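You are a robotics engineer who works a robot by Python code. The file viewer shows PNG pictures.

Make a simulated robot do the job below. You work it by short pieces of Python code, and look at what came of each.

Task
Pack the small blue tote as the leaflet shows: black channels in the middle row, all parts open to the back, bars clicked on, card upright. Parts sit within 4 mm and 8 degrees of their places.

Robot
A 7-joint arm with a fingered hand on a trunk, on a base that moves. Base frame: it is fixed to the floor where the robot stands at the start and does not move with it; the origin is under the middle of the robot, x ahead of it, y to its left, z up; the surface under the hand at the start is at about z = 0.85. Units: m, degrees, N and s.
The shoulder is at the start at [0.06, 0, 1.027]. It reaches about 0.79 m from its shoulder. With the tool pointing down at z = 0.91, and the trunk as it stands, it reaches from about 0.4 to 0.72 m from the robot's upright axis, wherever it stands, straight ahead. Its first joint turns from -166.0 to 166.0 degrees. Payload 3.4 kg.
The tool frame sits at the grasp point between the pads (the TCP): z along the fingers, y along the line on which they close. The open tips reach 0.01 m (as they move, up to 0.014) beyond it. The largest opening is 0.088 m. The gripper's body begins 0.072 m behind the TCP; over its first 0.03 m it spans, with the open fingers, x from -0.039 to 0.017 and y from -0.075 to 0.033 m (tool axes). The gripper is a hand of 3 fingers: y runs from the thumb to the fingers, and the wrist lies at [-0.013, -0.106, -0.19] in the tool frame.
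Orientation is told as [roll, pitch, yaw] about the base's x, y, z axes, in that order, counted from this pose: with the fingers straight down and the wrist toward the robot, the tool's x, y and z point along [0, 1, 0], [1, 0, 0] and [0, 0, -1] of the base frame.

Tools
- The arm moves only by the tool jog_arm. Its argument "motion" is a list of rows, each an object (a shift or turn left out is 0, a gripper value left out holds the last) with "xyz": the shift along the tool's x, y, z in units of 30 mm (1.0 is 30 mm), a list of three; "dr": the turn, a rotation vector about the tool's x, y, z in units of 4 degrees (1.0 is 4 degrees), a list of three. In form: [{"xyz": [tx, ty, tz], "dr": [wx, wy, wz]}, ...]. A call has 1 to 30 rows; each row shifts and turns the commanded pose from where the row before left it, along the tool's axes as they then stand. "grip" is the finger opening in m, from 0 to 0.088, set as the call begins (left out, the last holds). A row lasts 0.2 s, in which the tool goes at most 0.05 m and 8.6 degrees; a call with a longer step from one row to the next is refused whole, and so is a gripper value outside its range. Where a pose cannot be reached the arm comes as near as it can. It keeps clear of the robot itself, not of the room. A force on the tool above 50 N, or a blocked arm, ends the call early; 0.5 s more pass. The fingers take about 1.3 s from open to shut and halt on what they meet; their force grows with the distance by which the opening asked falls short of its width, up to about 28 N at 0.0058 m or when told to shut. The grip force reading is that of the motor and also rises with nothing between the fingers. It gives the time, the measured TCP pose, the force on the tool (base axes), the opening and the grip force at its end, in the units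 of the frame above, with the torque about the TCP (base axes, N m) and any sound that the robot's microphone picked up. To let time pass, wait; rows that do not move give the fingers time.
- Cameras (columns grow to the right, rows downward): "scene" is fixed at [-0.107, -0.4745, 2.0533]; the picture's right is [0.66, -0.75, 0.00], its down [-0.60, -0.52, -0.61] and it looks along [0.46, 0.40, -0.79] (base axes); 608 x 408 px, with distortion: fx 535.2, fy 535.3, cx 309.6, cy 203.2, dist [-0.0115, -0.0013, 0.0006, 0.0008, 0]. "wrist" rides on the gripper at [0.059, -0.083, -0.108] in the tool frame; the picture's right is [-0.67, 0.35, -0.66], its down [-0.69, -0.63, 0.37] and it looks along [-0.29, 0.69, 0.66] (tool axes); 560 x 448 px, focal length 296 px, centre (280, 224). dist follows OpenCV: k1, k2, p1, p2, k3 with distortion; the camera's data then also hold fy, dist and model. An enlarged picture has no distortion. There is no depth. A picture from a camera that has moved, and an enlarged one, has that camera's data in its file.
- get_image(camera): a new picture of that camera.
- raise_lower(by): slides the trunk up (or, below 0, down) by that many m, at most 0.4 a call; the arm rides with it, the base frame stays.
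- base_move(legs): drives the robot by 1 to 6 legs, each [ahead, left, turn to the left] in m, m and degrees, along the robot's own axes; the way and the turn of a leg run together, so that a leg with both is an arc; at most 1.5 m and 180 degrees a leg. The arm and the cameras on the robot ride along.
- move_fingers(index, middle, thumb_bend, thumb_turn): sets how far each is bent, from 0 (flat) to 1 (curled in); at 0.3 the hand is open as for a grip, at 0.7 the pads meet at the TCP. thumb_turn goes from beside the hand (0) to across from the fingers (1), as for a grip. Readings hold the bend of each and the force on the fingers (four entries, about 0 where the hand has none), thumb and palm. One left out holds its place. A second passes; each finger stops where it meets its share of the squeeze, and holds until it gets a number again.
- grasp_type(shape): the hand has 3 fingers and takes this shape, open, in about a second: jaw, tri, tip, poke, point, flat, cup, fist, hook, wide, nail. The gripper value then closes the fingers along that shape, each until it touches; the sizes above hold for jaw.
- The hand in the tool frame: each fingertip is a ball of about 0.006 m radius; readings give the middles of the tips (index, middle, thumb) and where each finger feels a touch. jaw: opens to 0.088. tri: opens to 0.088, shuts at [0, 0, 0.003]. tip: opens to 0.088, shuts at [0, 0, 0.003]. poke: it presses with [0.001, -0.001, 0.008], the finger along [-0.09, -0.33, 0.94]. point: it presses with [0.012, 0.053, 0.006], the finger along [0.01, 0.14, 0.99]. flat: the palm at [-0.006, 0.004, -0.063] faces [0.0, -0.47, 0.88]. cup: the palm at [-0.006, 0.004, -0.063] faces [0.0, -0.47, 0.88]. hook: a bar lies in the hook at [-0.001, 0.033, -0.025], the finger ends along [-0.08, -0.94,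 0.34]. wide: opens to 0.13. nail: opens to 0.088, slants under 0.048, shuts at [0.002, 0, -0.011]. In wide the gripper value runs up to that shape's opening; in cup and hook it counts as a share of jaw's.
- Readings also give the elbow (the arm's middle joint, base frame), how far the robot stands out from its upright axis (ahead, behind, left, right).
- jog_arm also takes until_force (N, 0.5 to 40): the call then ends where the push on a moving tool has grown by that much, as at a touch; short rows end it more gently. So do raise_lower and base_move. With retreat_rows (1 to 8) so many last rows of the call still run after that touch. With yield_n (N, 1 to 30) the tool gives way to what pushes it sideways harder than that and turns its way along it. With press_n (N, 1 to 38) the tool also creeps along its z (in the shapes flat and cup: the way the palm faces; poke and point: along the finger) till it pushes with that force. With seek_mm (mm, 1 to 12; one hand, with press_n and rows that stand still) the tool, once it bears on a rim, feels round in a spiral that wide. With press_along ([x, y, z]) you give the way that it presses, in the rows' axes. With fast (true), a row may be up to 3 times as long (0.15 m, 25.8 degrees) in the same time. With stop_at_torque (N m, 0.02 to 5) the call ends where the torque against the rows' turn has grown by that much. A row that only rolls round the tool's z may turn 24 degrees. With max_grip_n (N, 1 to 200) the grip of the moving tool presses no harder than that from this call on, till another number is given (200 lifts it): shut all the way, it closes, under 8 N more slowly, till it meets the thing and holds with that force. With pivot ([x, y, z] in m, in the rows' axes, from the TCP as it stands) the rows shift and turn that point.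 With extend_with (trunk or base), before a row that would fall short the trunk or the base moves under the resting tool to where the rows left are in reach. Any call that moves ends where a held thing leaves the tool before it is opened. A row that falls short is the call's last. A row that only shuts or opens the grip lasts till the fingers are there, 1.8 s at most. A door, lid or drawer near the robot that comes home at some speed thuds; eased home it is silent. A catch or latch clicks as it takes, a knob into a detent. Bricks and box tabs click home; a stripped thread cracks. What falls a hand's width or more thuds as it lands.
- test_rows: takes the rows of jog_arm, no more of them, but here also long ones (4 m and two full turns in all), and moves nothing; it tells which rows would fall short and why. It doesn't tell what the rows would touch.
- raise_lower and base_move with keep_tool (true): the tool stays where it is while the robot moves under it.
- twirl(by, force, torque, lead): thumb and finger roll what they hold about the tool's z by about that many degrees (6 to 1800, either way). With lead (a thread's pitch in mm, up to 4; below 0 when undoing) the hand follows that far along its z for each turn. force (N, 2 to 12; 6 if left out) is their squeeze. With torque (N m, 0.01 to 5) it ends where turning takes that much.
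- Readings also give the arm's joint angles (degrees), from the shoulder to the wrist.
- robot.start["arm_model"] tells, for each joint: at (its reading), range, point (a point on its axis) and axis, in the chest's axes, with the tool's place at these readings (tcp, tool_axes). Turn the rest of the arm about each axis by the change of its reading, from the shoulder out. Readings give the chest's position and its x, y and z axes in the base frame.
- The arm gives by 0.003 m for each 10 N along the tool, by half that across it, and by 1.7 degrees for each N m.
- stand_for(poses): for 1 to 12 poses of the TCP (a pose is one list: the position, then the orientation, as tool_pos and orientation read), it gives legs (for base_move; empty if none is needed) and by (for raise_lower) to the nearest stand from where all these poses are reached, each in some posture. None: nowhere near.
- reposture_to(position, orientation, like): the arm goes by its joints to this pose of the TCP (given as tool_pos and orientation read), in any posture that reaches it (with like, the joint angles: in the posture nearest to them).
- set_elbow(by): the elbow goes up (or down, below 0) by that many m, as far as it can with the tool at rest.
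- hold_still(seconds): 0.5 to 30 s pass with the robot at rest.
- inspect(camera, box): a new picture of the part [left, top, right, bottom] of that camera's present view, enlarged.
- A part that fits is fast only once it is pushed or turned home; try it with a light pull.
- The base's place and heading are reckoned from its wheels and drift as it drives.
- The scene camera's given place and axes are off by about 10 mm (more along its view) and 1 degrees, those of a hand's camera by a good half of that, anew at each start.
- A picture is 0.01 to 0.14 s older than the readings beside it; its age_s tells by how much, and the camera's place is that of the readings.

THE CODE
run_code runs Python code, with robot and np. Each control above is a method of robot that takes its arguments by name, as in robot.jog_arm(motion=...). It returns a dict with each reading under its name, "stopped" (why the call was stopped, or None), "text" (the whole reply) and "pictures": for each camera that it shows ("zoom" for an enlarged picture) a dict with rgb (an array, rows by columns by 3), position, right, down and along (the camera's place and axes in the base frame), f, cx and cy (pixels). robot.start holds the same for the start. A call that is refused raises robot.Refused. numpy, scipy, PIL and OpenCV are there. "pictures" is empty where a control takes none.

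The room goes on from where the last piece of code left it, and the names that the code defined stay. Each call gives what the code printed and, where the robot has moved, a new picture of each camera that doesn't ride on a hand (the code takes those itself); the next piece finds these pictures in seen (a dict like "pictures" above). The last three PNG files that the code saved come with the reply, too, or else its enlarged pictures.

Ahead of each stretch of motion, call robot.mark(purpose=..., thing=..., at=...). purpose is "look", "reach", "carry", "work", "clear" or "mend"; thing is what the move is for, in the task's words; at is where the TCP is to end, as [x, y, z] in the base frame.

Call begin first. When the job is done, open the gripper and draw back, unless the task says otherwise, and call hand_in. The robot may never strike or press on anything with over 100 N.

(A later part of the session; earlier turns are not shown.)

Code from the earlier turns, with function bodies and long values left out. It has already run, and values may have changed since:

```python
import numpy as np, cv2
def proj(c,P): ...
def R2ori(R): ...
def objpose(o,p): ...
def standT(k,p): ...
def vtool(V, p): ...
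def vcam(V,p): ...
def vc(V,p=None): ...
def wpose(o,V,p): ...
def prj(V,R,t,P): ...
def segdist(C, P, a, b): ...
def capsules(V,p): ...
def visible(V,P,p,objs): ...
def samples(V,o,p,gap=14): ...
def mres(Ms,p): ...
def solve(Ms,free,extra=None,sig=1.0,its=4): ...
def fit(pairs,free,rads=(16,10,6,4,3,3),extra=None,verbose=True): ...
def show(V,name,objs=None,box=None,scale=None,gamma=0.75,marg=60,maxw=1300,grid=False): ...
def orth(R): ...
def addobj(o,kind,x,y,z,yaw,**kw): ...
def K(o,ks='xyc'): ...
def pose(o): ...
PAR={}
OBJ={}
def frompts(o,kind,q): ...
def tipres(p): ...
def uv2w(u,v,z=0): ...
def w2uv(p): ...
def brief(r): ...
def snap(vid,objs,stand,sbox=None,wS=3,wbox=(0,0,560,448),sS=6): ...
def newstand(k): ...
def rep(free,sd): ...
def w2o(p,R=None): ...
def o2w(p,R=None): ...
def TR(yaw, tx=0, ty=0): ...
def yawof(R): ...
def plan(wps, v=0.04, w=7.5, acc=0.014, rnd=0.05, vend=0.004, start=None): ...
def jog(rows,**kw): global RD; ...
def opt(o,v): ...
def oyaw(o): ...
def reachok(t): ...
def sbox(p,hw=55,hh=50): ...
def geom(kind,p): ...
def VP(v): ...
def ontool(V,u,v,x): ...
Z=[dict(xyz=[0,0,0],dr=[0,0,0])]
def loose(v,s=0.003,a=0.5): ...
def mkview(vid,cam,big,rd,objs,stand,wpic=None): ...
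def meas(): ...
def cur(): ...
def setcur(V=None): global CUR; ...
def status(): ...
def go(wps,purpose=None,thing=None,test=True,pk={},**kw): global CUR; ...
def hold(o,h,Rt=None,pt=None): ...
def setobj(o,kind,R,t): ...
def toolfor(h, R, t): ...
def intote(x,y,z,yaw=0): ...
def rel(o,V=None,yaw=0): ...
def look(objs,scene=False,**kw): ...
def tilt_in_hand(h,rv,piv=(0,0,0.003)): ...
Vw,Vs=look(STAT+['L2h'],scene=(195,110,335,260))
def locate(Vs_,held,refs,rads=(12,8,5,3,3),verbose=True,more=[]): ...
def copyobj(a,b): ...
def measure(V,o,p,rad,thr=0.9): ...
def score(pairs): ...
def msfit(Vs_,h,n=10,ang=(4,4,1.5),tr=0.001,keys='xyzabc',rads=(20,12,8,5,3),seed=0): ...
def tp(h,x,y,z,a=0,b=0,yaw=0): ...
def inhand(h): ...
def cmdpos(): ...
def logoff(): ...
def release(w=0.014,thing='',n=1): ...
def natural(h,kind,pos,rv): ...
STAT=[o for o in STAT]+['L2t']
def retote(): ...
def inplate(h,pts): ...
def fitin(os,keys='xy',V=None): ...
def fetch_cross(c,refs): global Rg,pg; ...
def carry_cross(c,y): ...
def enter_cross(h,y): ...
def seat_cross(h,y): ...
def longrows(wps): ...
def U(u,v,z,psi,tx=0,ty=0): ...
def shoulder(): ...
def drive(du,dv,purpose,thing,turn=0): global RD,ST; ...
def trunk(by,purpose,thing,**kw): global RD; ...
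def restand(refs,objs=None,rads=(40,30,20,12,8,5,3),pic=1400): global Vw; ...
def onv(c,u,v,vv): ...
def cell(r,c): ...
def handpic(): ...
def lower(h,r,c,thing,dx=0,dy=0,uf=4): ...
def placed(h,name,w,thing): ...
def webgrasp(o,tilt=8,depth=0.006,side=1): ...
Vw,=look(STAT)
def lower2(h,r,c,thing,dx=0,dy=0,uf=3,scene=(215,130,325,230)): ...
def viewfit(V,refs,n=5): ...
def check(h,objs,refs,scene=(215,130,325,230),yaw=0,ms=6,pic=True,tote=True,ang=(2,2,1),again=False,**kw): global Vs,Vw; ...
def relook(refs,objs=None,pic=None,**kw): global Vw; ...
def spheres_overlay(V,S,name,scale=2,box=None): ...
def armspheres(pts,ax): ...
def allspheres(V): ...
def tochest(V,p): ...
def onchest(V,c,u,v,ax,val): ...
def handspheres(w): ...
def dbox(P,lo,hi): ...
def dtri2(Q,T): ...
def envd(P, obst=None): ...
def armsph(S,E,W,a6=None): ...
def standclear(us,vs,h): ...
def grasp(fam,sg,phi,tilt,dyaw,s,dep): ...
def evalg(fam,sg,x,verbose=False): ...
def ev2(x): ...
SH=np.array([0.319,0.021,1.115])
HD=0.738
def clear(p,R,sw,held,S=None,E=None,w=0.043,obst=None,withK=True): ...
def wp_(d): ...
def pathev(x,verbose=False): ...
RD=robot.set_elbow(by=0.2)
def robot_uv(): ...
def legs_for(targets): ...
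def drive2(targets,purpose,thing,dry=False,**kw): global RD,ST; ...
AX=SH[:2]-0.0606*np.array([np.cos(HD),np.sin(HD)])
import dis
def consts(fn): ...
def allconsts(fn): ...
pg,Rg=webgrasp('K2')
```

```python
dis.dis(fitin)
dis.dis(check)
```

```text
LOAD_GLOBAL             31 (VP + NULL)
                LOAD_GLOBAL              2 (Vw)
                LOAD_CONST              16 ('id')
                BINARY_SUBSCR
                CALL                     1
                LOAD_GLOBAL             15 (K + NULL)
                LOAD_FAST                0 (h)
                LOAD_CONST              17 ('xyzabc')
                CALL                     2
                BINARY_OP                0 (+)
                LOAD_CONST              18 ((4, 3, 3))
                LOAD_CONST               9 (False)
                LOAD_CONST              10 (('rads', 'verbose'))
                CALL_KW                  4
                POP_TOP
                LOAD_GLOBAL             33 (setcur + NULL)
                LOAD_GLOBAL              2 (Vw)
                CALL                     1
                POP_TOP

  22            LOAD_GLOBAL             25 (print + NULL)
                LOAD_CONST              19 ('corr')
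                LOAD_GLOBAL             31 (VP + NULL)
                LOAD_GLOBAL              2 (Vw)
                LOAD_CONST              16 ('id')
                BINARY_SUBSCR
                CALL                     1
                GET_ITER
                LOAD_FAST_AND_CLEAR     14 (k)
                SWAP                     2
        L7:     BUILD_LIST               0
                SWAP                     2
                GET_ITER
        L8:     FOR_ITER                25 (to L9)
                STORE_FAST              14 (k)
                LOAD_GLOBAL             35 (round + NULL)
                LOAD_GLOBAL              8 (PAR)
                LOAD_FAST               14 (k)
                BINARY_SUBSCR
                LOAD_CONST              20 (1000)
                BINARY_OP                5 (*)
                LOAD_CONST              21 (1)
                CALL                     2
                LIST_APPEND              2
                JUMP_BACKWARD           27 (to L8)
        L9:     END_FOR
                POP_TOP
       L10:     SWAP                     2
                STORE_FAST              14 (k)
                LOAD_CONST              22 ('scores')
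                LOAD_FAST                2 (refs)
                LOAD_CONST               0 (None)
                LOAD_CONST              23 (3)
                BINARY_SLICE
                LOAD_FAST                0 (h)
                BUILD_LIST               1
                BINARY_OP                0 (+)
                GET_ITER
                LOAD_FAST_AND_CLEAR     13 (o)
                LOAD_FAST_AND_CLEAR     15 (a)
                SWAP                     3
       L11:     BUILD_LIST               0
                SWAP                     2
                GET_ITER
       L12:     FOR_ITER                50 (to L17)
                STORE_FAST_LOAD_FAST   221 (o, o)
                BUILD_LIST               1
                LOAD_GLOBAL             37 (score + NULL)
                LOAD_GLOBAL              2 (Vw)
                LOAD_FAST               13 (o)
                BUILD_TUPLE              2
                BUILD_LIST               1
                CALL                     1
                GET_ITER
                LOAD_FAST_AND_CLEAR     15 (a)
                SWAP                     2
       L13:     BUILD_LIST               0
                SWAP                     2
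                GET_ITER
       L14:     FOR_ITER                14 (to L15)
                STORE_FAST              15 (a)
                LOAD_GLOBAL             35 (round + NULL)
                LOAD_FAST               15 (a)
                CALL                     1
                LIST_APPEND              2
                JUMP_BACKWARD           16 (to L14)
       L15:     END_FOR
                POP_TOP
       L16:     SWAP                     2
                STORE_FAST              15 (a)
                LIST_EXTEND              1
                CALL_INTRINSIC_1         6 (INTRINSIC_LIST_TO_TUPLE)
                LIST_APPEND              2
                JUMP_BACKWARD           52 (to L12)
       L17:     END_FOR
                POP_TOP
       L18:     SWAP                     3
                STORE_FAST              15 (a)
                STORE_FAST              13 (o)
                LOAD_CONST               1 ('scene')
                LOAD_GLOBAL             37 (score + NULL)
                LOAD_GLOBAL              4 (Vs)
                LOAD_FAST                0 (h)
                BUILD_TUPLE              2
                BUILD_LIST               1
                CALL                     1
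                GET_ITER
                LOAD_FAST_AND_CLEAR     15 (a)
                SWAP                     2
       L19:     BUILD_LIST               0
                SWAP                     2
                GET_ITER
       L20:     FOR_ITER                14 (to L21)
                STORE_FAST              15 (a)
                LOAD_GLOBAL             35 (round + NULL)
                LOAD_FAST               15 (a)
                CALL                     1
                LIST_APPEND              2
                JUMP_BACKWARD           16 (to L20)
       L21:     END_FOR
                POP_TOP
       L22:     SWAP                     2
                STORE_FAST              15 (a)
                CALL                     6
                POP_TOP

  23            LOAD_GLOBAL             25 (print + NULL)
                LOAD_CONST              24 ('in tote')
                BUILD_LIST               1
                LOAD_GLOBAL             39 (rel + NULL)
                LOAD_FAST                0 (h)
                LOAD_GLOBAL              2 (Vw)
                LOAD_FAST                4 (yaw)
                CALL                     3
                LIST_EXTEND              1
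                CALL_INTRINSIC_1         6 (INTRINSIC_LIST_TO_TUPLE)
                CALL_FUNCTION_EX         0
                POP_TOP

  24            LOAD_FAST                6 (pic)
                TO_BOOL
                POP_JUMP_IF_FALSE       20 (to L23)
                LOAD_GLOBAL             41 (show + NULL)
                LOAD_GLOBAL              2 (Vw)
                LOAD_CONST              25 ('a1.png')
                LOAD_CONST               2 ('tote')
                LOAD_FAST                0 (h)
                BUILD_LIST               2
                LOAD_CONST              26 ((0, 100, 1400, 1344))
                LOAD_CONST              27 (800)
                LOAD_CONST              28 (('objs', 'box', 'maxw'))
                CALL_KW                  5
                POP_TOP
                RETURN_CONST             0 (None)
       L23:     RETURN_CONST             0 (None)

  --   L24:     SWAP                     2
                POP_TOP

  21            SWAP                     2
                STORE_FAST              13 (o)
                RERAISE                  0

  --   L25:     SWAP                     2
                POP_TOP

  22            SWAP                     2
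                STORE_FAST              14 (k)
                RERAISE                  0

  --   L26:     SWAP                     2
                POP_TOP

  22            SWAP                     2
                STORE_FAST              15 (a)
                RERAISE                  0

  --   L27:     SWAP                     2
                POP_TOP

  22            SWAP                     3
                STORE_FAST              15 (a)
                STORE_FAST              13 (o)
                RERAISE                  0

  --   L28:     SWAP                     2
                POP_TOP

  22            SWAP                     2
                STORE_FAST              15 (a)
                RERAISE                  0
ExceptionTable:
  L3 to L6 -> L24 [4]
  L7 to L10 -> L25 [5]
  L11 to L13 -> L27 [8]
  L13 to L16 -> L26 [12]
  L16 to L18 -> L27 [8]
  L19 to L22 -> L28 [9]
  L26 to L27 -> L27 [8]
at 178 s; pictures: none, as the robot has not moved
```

```python
print(pose('K2'))
fit([(Vw,'K2')],K('K2'),rads=(4,3,3),verbose=False); print(pose('K2'))
pg,Rg=webgrasp('K2',tilt=10)
up=np.array([0,0,1.])
go([(pg+0.035*up,Rg),(pg,Rg)],'reach','black channel',pk=dict(v=0.03,acc=0.01,rnd=0.015,vend=0.003),grip=0.022)
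relook(['K2','G4','G3'],pic=900)
print(meas()[0]-pg)
```

```text
[734.72 113.74   0.     0.     0.    55.66]
[734.66 113.76   0.     0.     0.    55.69]
stopped None t 180.8 world [724.4 100.5 933.4] ori [ 0.16 -9.81 55.62] F [0.3, 0.2, 0.0] T [-0.01, -0.02, 0.0] w 0.0192 0.1 ff [0.0, 0.1, 0.0, 0.0, 0.0, 0.0] q [88.9, 41.8, 59.4, 122.3, 32.7, 12.1, -95.9] chest 1.1161 {}
  rows 10 miss [ 1.21  0.06 -0.49] [-0.07  0.24 -0.04]
corr [0.5, 0.3, -0.3, 0.2, -1.1, -2.1] [('K2', 123, 133), ('G4', 161, 201), ('G3', 126, 162)]
[ 0.0012  0.0001 -0.0005]
at 181 s; pictures: scene, a1.png
```

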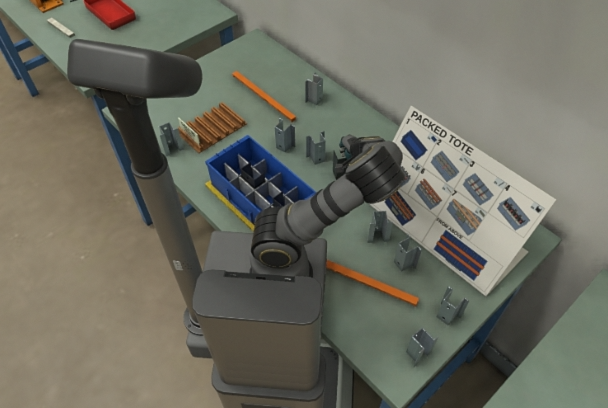

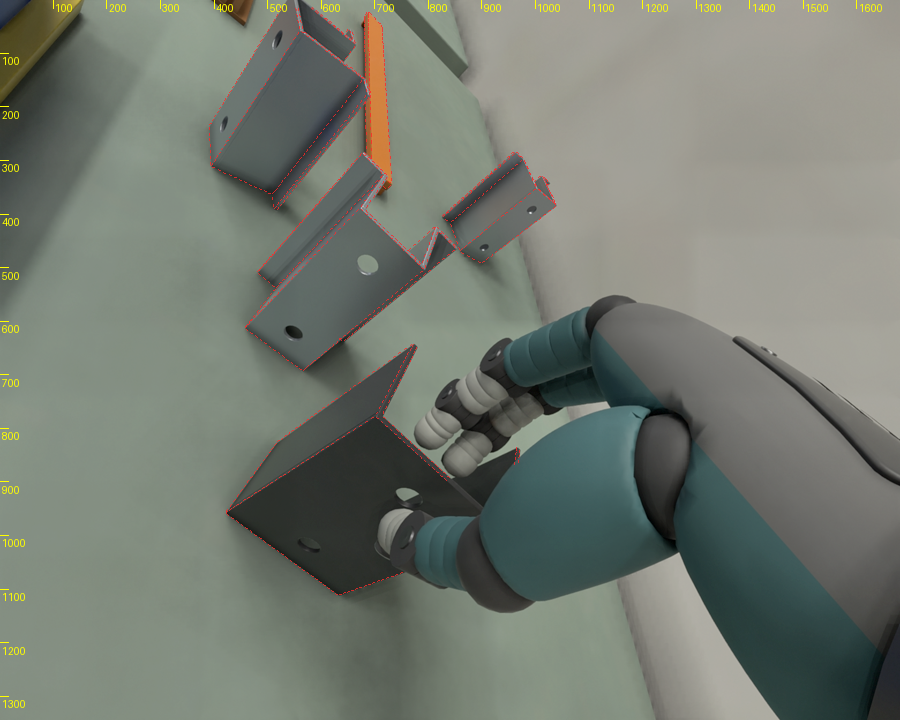

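```python
robot.mark(purpose='reach',thing='black channel',at=[round(float(x),4) for x in w2o(cur()[0])[0]] if isinstance(w2o(cur()[0]),tuple) else [round(float(x),4) for x in w2o(cur()[0])])
jog(Z,grip=0.0,max_grip_n=16)
hold('K2','K2h'); STAT.remove('K2'); REF=['tote','L1t','L2t','C1t','C2t','K1t','G3','G1']
print(inhand('K2h'))
x,y=cell(1,3); print(x,y)
pt,Rt=tp('K2h',x,y,0.108)
p0,R0=cur()
wps=[(p0+0.115*up,R0),(pt,Rt)]
print(pt,w2uv(pt),R2ori(Rt))
print(robot.test_rows(motion=longrows(wps+[tp('K2h',x,y,0.005)]))['text'])
```

```text
stopped None t 183.1 world [723.5 100.  933.1] ori [ 0.14 -9.87 55.54] F [-0.3, 1.0, -0.1] T [0.0, 0.0, -0.03] w 0.0003 16.2 ff [8.9, 6.2, 0.1, 0.0, 15.1, 0.1] q [89.3, 41.7, 59.6, 122.5, 32.7, 12.1, -96.0] chest 1.1161 {'mean force': [0.04, 0.15, -0.1], 'touch': [[0.0092, 0.0, 0.0023], [-0.0086, 0.0038, 0.0021], [0.001, -0.0019, 0.0037]]}
(array([-0.87,  1.83, 84.42]), array([ 9.86, -0.1 , -0.17]))
0.0 0.1030818090324542
[0.506  0.3341 1.0411] [0.461  0.3938 1.0411] [  0.0084   0.0164 -62.7353]
every row is in reach
fingertips at the last pose, as now bent (base frame): [[0.507, 0.341, 0.935], [0.508, 0.323, 0.936], [0.497, 0.333, 0.935]]
at 183 s; pictures: scene
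```

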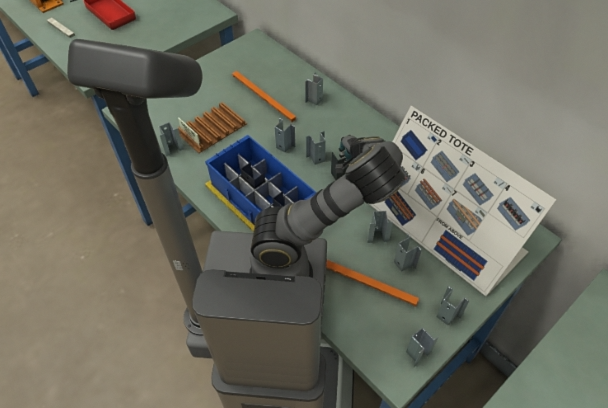

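```python
R0=np.array([[0,1,0],[1,0,0],[0,0,-1.]])
print(R2ori(Rt),R2ori(cur()[1]),R2ori(TR(30,-5)))
pa,Ra=cur()
x,y=cell(1,3); y-=0.001
pt,Rt=tp('K2h',x,y,0.108)
assert abs(R2ori(Rt)[2]+7)<3
go([(pa+0.02*up,Ra),(pa+0.118*up,Ra),(pt+0.006*up,Rt),(pt,Rt)],'carry','black channel',pk=dict(v=0.04,w=7,acc=0.012,rnd=0.03,vend=0.003))
check('K2h',STAT,REF,ms=6)
print(inhand('K2h'),RD['elbow'])
```

```text
[ 0.1331 -9.855  -7.2322] [ 0.1146 -9.8574 55.5062] [ 0. -5. 30.]
stopped None t 189.2 world [ 503.4  332.1 1040.5] ori [ 0.36 -9.68 -7.16] F [-0.7, -0.3, -2.2] T [0.0, 0.02, -0.01] w 0.0 16.0 ff [10.3, 4.9, 0.1, 0.1, 14.0, 0.0] q [83.0, -18.4, 124.6, 115.0, -38.6, 56.8, 108.5] chest 1.1162 {'touch': [[0.0018, 0.0039, 0.0024], [-0.0079, 0.0009, 0.001], [-0.0015, -0.001, 0.0027]]}
  rows 17 miss [-2.48 -1.05 -0.63] [0.24 0.14 0.11]
corr [1.2, -0.6, -0.5, -0.2, -0.7, -1.6] scores [('tote', 166, 237), ('L1t', 93, 102), ('L2t', 52, 59), ('K2h', 84, 121)] scene [0, 0]
in tote [ -1.84  93.64 105.12] [  0.21   2.04 -19.82]
(array([-7.79,  1.07, 86.  ]), array([11.62, -1.8 , 19.66])) [0.2716, 0.0767, 1.3572]
at 189 s; pictures: scene, a1.png
```

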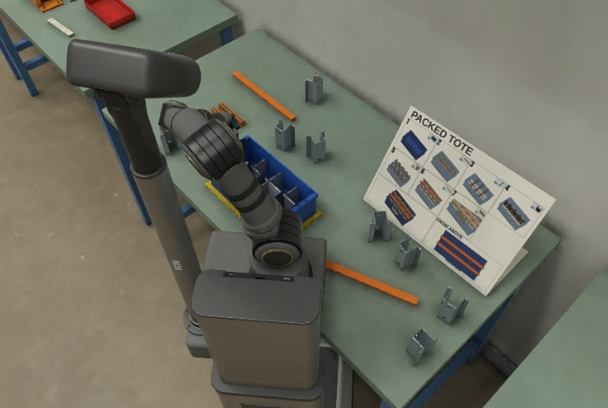

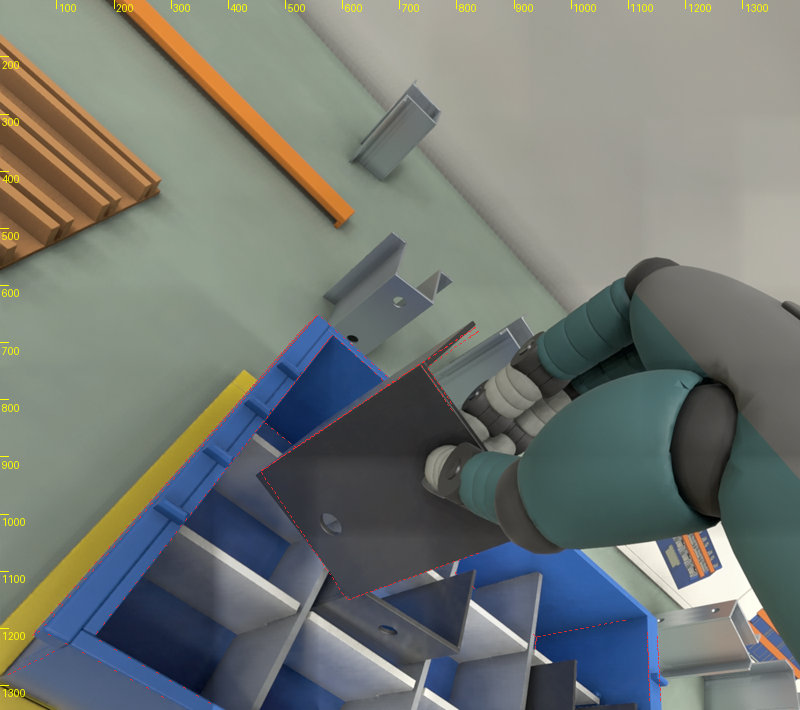

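```python
msfit([Vw],'K2h',n=12,ang=(3,3,6),tr=0.0015,quiet=False)
print(inhand('K2h'),rel('K2h',Vw))
show(Vw,'a1.png',objs=['K2h'],box=(400,560,1100,1250),maxw=1200)
```

```text
msfit K2h [(84, 121), (84, 121), (67, 122), (63, 125), (83, 121), (83, 121), (83, 121), (83, 121), (84, 121), (83, 121), (84, 121), (83, 121)]
(array([-7.77,  1.01, 86.06]), array([11.69, -1.78, 19.67])) (array([ -1.89,  93.66, 105.04]), array([  0.22,   2.11, -19.83]))
at 189 s; pictures: a1.png
```

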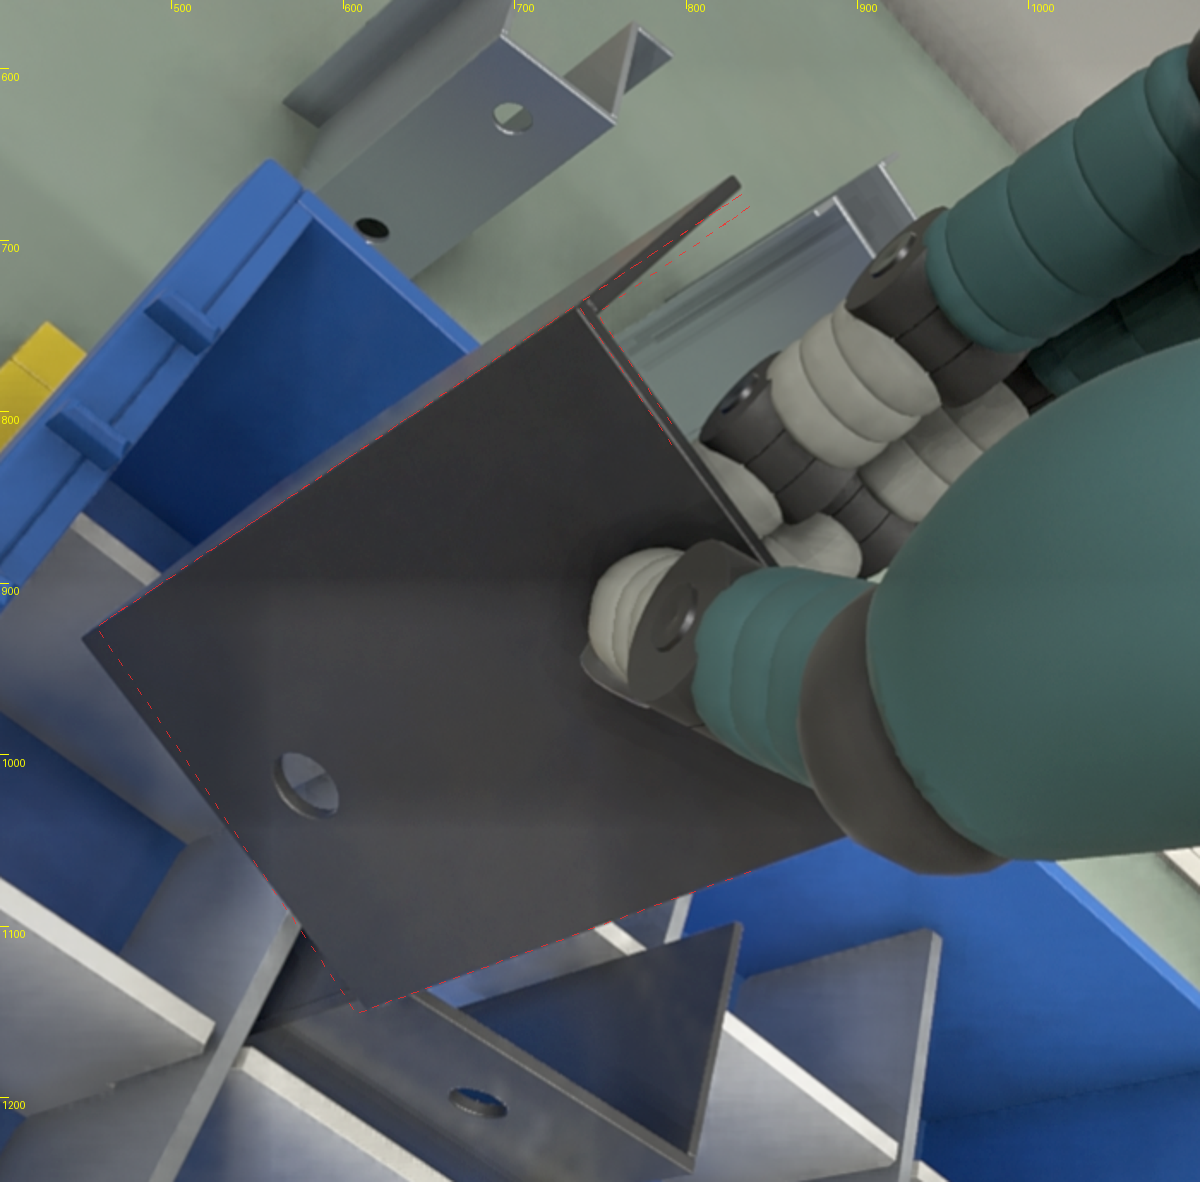

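```python
from scipy.optimize import least_squares
def ptfit(h,V,obs,keys='xyzabc'):
    ks=K(h,keys); x0=np.array([PAR[k] for k in ks],float); c=vc(V)
    def rs(xx):
        for k,v_ in zip(ks,xx): PAR[k]=float(v_)
        R_,t_=wpose(h,V,PAR)
        out=[]
        for l_,px in obs: out+=list(np.ravel(proj(c,(R_@np.array(l_)+t_)[None]))[:2]-np.array(px))
        return np.r_[out,(xx-x0)*np.array([30 if k[-1] in 'xyz' else 1 for k in ks])]
    s=least_squares(rs,x0,x_scale=[0.001 if k[-1] in 'xyz' else 0.01 for k in ks]); print('res',rs(s.x)[:2*len(obs)].round(1))
print(wpose('K2h',Vw,PAR))
D_,W_,H_=PAR['kD'],PAR['kW'],PAR['kH']
sc=1200/700
P_=lambda a,b:(400+a/sc,560+b/sc)
ptfit('K2h',Vw,[((D_/2,W_/2,H_),P_(735,177)),((-D_/2,W_/2,H_),P_(578,306)),((-D_/2,W_/2,0),P_(82,638)),((-D_/2,-W_/2,0),P_(368,1010))])
print(inhand('K2h'),rel('K2h',Vw),score([(Vw,'K2h')]))
fit([(Vw,'K2h')],K('K2h','xyzabc'),rads=(4,3,3),verbose=False)
print(inhand('K2h'),rel('K2h',Vw),score([(Vw,'K2h')]))
show(Vw,'a1.png',objs=['K2h'],box=(400,560,1100,1250),maxw=1200)
```

```text
(array([[ 0.8911,  0.4524,  0.0339],
       [-0.4522,  0.8918, -0.0147],
       [-0.0369, -0.0022,  0.9993]]), array([0.519 , 0.3224, 0.9553]))
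res [-0.3 -0.5  0.2  0.3  0.5  0.  -0.5  0.2]
(array([-6.26,  0.08, 83.9 ]), array([12.2 , -1.32, 16.12])) (array([ -3.18,  95.15, 107.02]), array([  0.38,   2.58, -16.25])) (np.float64(53.75857648301041), 124)
(array([-5.67, -0.27, 83.07]), array([12.06, -1.27, 15.86])) (array([ -3.66,  95.74, 107.79]), array([  0.41,   2.44, -15.99])) (np.float64(89.17831874108553), 125)
at 189 s; pictures: a1.png
```

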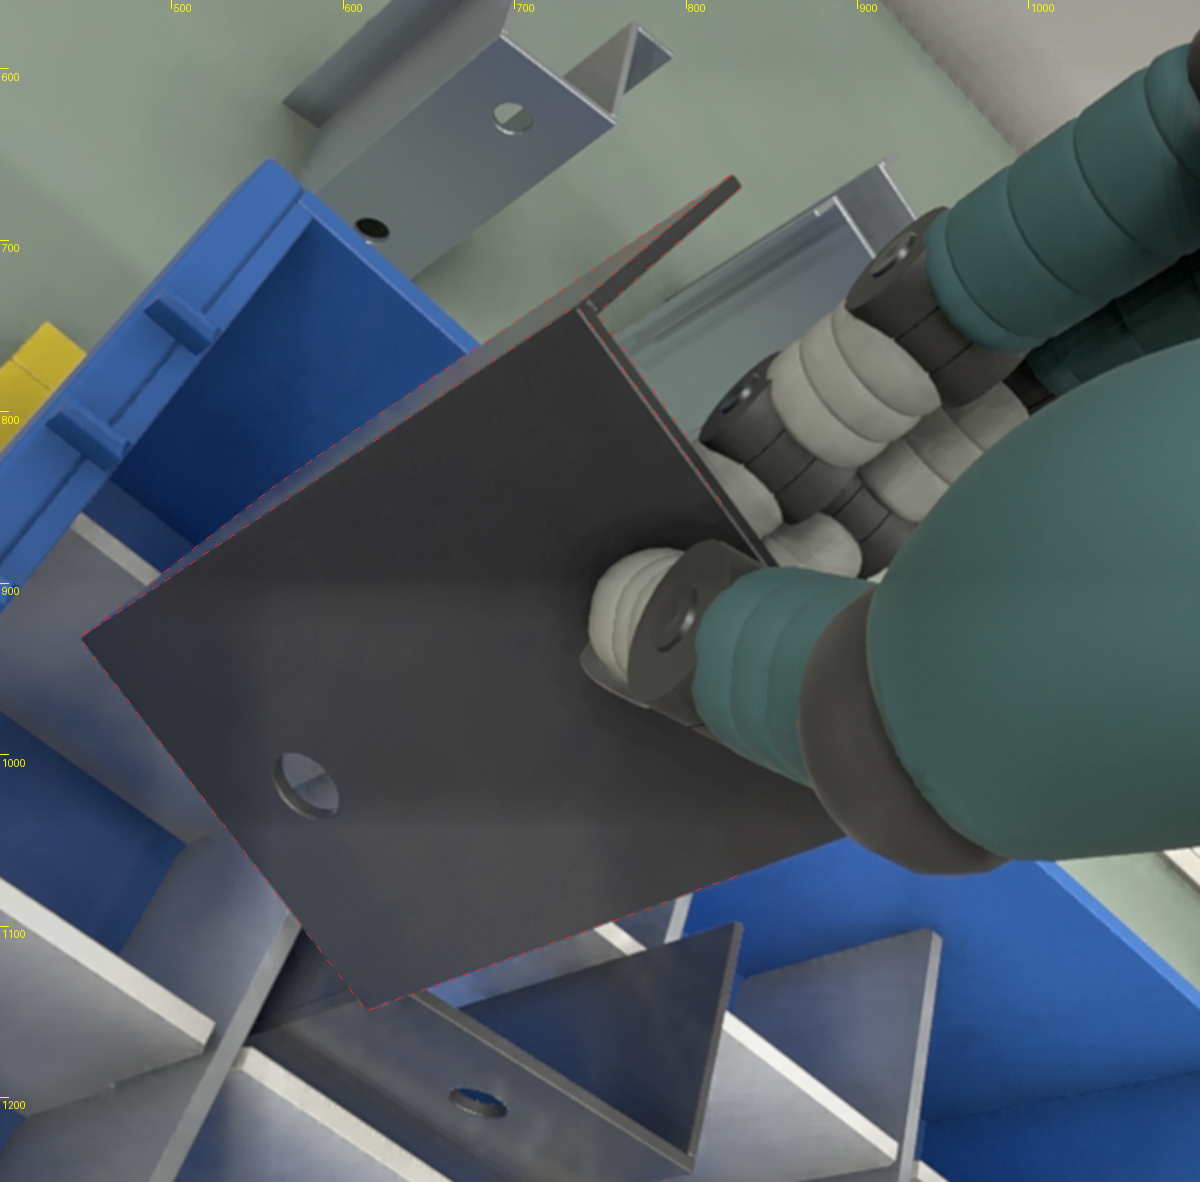

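```python
go([tp('K2h',x,y,0.103)],'carry','black channel',pk=dict(v=0.008,w=3.5,acc=0.004,rnd=0.002,vend=0.003))
check('K2h',STAT,REF,ms=6,ang=(2,2,3))
print(inhand('K2h'),RD['elbow'])
```

```text
stopped None t 191.1 world [ 502.8  333.3 1035.5] ori [ -0.58 -12.23   9.11] F [0.3, 0.0, -1.5] T [0.03, 0.03, -0.01] w 0.0007 16.0 ff [11.4, 6.8, 0.1, 0.0, 14.8, 0.0] q [76.1, -11.0, 120.1, 124.1, -54.2, 47.5, 109.1] chest 1.1161 {'touch': [[-0.0002, 0.0021, 0.0011], [-0.0075, 0.0029, 0.002], [-0.0033, -0.0011, 0.0028]]}
  rows 7 miss [-1.33 -0.69  1.03] [-0.15 -0.17  0.19]
corr [0.8, 0.7, -0.0, 0.2, -1.6, -1.4] scores [('tote', 126, 184), ('L1t', 68, 75), ('L2t', 34, 39), ('K2h', 38, 113)] scene [0, 0]
in tote [ 2.33 99.55 79.06] [ 1.15 12.43 15.03]
(array([ -8.36,  -3.96, 107.93]), array([24.43,  3.35,  1.2 ])) [0.2883, 0.0488, 1.3687]
at 191 s; pictures: scene, a1.png
```

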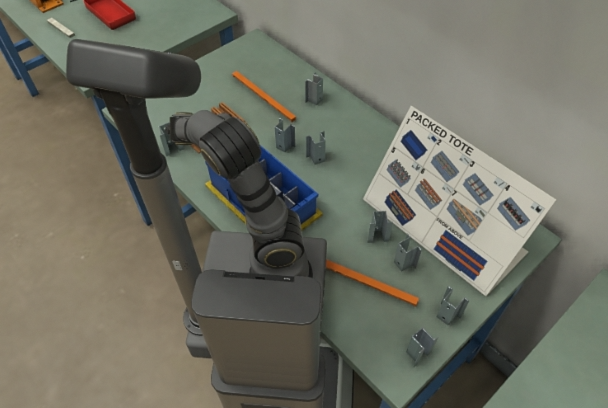

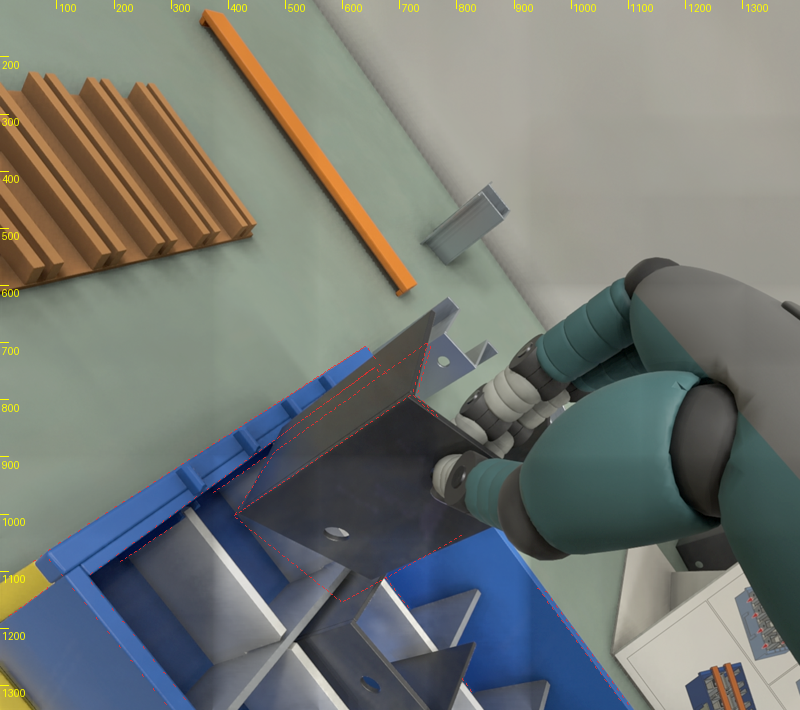

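```python
show(Vw,'a1.png',objs=[],box=(350,560,1050,1250),maxw=1200)
print({k:RD[k] for k in RD if k not in ('text','pictures')})
```

```text
{'stopped': None, 'time_s': 191.1, 'tool_pos': [0.5015, 0.3338, 1.0362], 'orientation': [-0.6, -12.3, 8.9], 'force': [0.3, 0.0, -1.5], 'ft_torque': [0.03, 0.03, -0.01], 'gripper_width': 0.0007, 'grip_force': 16.0, 'shape': 'jaw', 'bend': [0.71, 0.7, 0.7, 1.0], 'finger forces': [11.4, 6.8, 0.1, 0.0, 14.8, 0.0], 'fingertips': [[0.0008, 0.0039, 0.0016], [-0.0082, 0.0058, 0.0032], [-0.003, -0.0048, 0.0024]], 'touch': [[-0.0002, 0.0021, 0.0011], [-0.0075, 0.0029, 0.002], [-0.0033, -0.0011, 0.0028]], 'joint angles': [76.1, -11.0, 120.1, 124.1, -54.2, 47.5, 109.1], 'elbow': [0.2883, 0.0488, 1.3687], "joints allow a turn about the tool's z of": [150.0, -270.0], 'trunk travel left (down, up)': [-0.59, 0.0], 'robot x, y, heading': [0.2656, -0.0507, 35.3], 'stands out': [0.443, 0.272, 0.312, 0.264], 'chest position': [0.2669, -0.0509, 1.1161], 'chest axes': [[0.8196, 0.573, 0.0005], [-0.573, 0.8196, -0.001], [-0.001, 0.0006, 1.0]]}
at 191 s; pictures: a1.png
```

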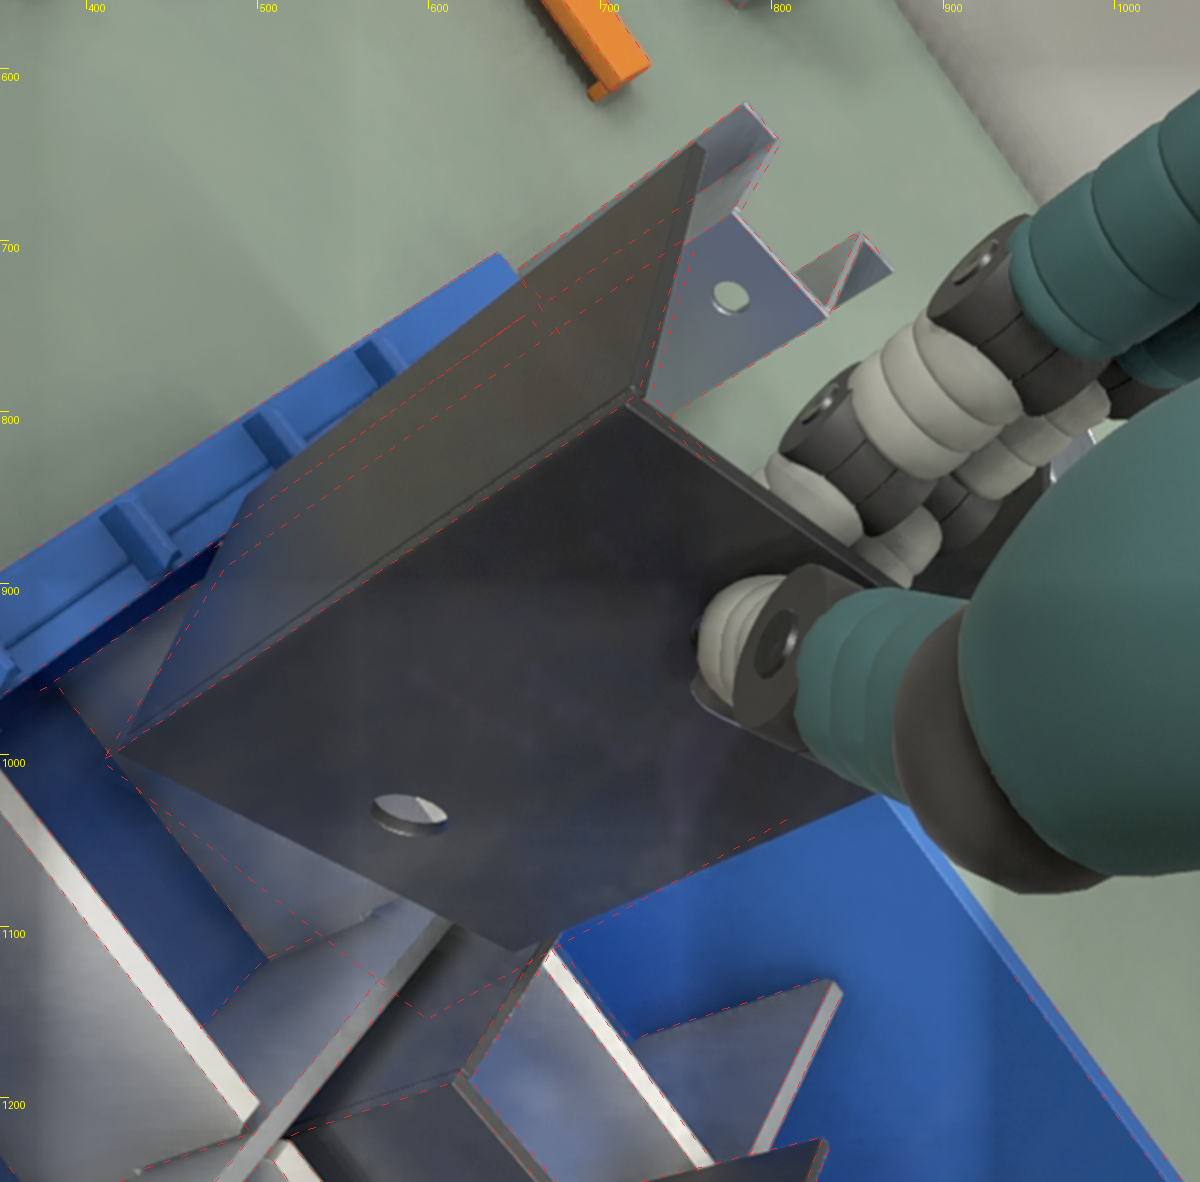

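```python
P_=lambda a,b:(350+a/sc,560+b/sc)
natural('K2h','chan',[2.9,0.9,86],[10.5,0,-10]) if False else None
ptfit('K2h',Vw,[((D_/2,W_/2,H_),P_(696,142)),((-D_/2,W_/2,H_),P_(625,400)),((-D_/2,W_/2,0),P_(113,753)),((-D_/2,-W_/2,0),P_(516,950)),((D_/2,W_/2,0),P_(247,496))])
print(inhand('K2h'),rel('K2h',Vw),score([(Vw,'K2h')]))
fit([(Vw,'K2h')],K('K2h','xyzabc'),rads=(4,3,3),verbose=False)
print(inhand('K2h'),rel('K2h',Vw),score([(Vw,'K2h')]))
show(Vw,'a1.png',objs=['K2h'],box=(350,560,1050,1250),maxw=1000)
```

```text
res [-0.9 -1.4  0.3  0.9  2.5 -0.5 -1.3  1.5 -0.9 -0.6]
(array([-2.02, -1.63, 83.53]), array([13.43,  0.01, -8.18])) (array([ -2.3 , 105.08, 103.33]), array([-1.61,  0.96, 24.09])) (np.float64(99.34998539867578), 127)
(array([-1.99, -1.64, 83.63]), array([13.24, -0.01, -8.11])) (array([ -2.29, 105.11, 103.23]), array([-1.6 ,  0.78, 24.02])) (np.float64(108.18013239331079), 128)
at 191 s; pictures: a1.png
```

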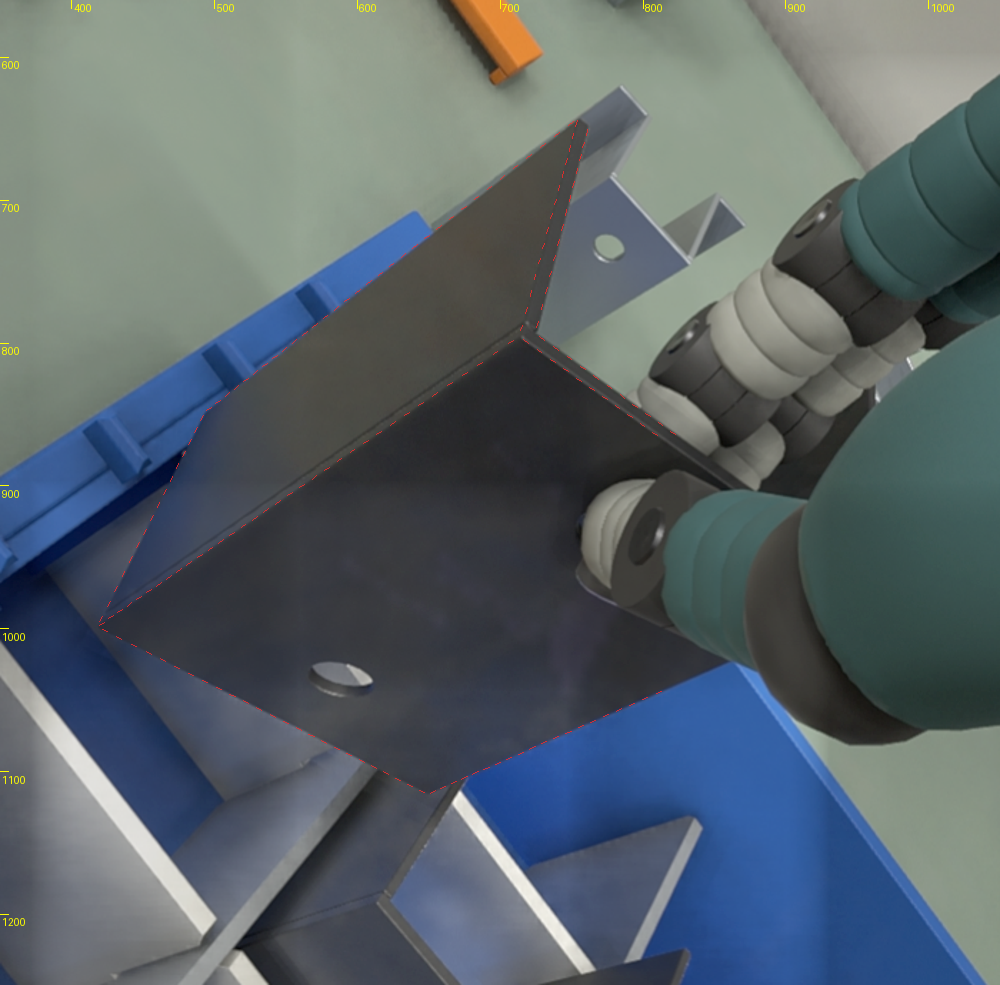

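```python
def quick(h,refs=None,pic=True,box=(350,500,1100,1300)):
    global Vw,Vs
    check(h,STAT,refs or REF,ms=4,ang=(1,1,4),pic=False)
    print(inhand(h))
    if pic: show(Vw,'a1.png',objs=[h],box=box,maxw=900)
quick('K2h')
```

```text
corr [0.9, 0.7, -0.0, 0.2, -1.6, -1.5] scores [('tote', 126, 158), ('L1t', 68, 75), ('L2t', 35, 40), ('K2h', 107, 128)] scene [0, 0]
in tote [ -2.27 105.12 103.19] [-1.59  0.78 24.02]
(array([-1.99, -1.63, 83.65]), array([13.24, -0.01, -8.11]))
at 191 s; pictures: a1.png
```

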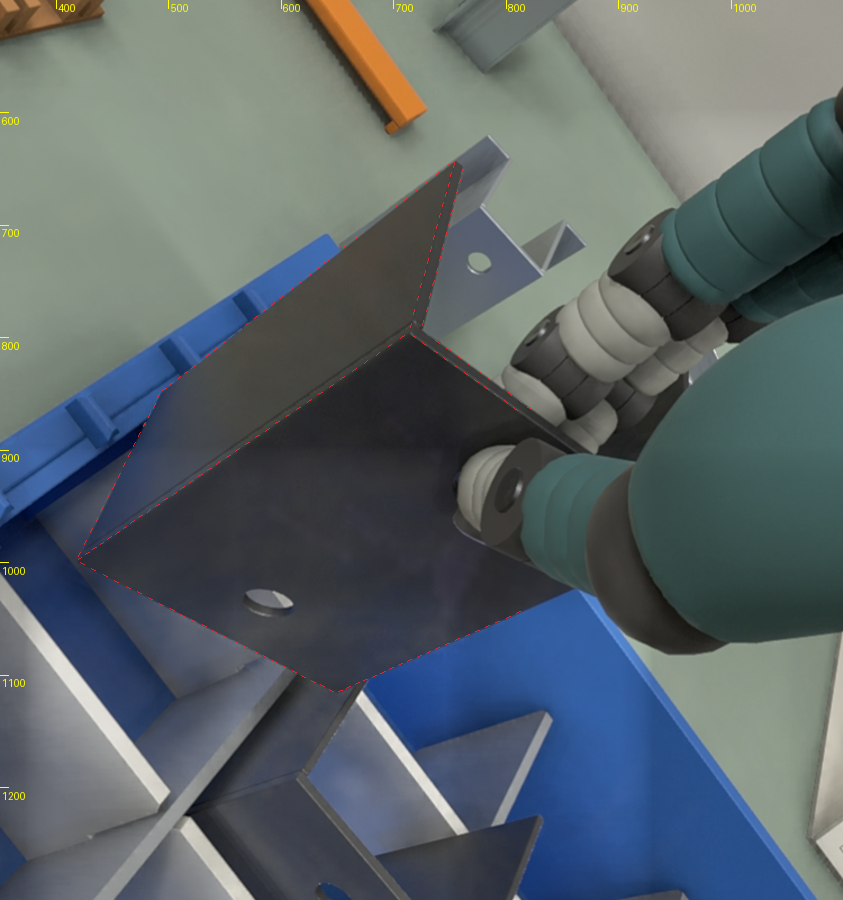

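```python
robot.mark(purpose='mend',thing='black channel',at=[round(float(v_),4) for v_ in tp('K2h',x,y,0.104)[0]])
go([tp('K2h',x,y,0.104,yaw=2)],'mend','black channel',pk=dict(v=0.004,w=2.5,acc=0.002,rnd=0.002,vend=0.002))
quick('K2h')
```

```text
stopped None t 193.8 world [ 503.7  335.5 1035.7] ori [  0.66 -13.14 -13.22] F [-0.3, 0.7, -1.7] T [0.02, 0.02, 0.02] w 0.0 15.7 ff [9.4, 5.0, 0.0, 0.1, 14.4, 0.1] q [84.0, -25.4, 125.3, 110.9, -34.6, 60.4, 111.7] chest 1.1161 {'touch': [[0.0014, 0.0008, 0.0017], [-0.0111, 0.0027, 0.002], [-0.0027, -0.0021, 0.0027]]}
  rows 11 miss [-1.34  0.4  -0.39] [-0.3   0.13  0.05]
corr [1.3, 0.1, 0.3, -0.4, -0.1, -1.8] scores [('tote', 157, 213), ('L1t', 92, 100), ('L2t', 44, 52), ('K2h', 105, 127)] scene [13, 17]
in tote [ -0.51 102.01 103.9 ] [ 0.4   0.03 -1.  ]
(array([-2.11, -1.95, 83.57]), array([13.22,  0.38, -5.1 ]))
at 194 s; pictures: scene, a1.png
```

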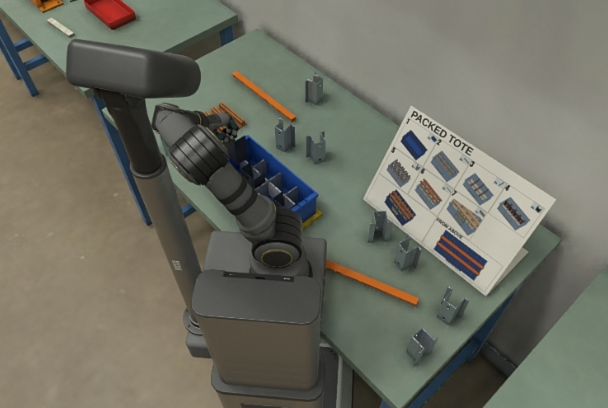

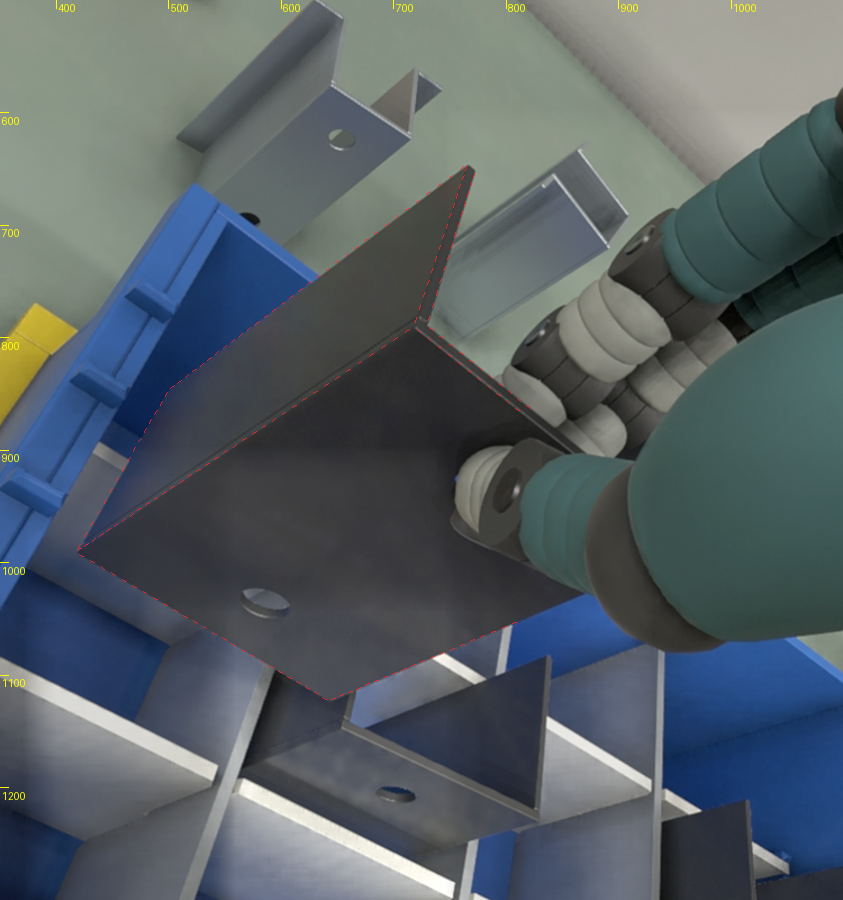

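```python
go([tp('K2h',x,y,0.095),tp('K2h',x,y,0.002)],'carry','black channel',pk=dict(v=0.005,w=2.5,acc=0.003,rnd=0.002,vend=0.002),until_force=3)
quick('K2h')
```

```text
stopped stopped in row 22: the force on the tool changed by as much as was asked; the commanded pose now lies on the row's line, as far along as the tool got t 199.0 world [504.1 336.3 936.6] ori [  0.66 -13.1  -12.29] F [0.7, 0.6, -1.1] T [-0.03, 0.0, 0.0] w 0.0 15.7 ff [10.0, 4.8, 0.1, 0.0, 14.9, 0.0] q [86.3, -43.5, 127.6, 113.7, -24.2, 44.7, 114.9] chest 1.1161 {'touch': [[0.0012, 0.0013, 0.0014], [-0.0113, 0.0021, 0.0027], [-0.0022, -0.0023, 0.0029]], 'stopped in row 22': "the force on the tool changed by as much as was asked; the commanded pose now lies on the row's line, as far along as the tool got"}
  rows 22 miss [-1.37  0.35  2.59] [0.43 0.03 0.04]
corr [1.3, -0.9, 0.5, -1.7, -1.2, -0.8] scores [('tote', 136, 241), ('L1t', 79, 109), ('L2t', 9, 10), ('K2h', 33, 41)] scene [18, 21]
in tote [  1.35 101.76   5.52] [ 0.42 -1.04 -2.13]
(array([-2.27, -0.5 , 83.49]), array([12.17,  0.27, -2.99]))
at 199 s; pictures: scene, a1.png
```

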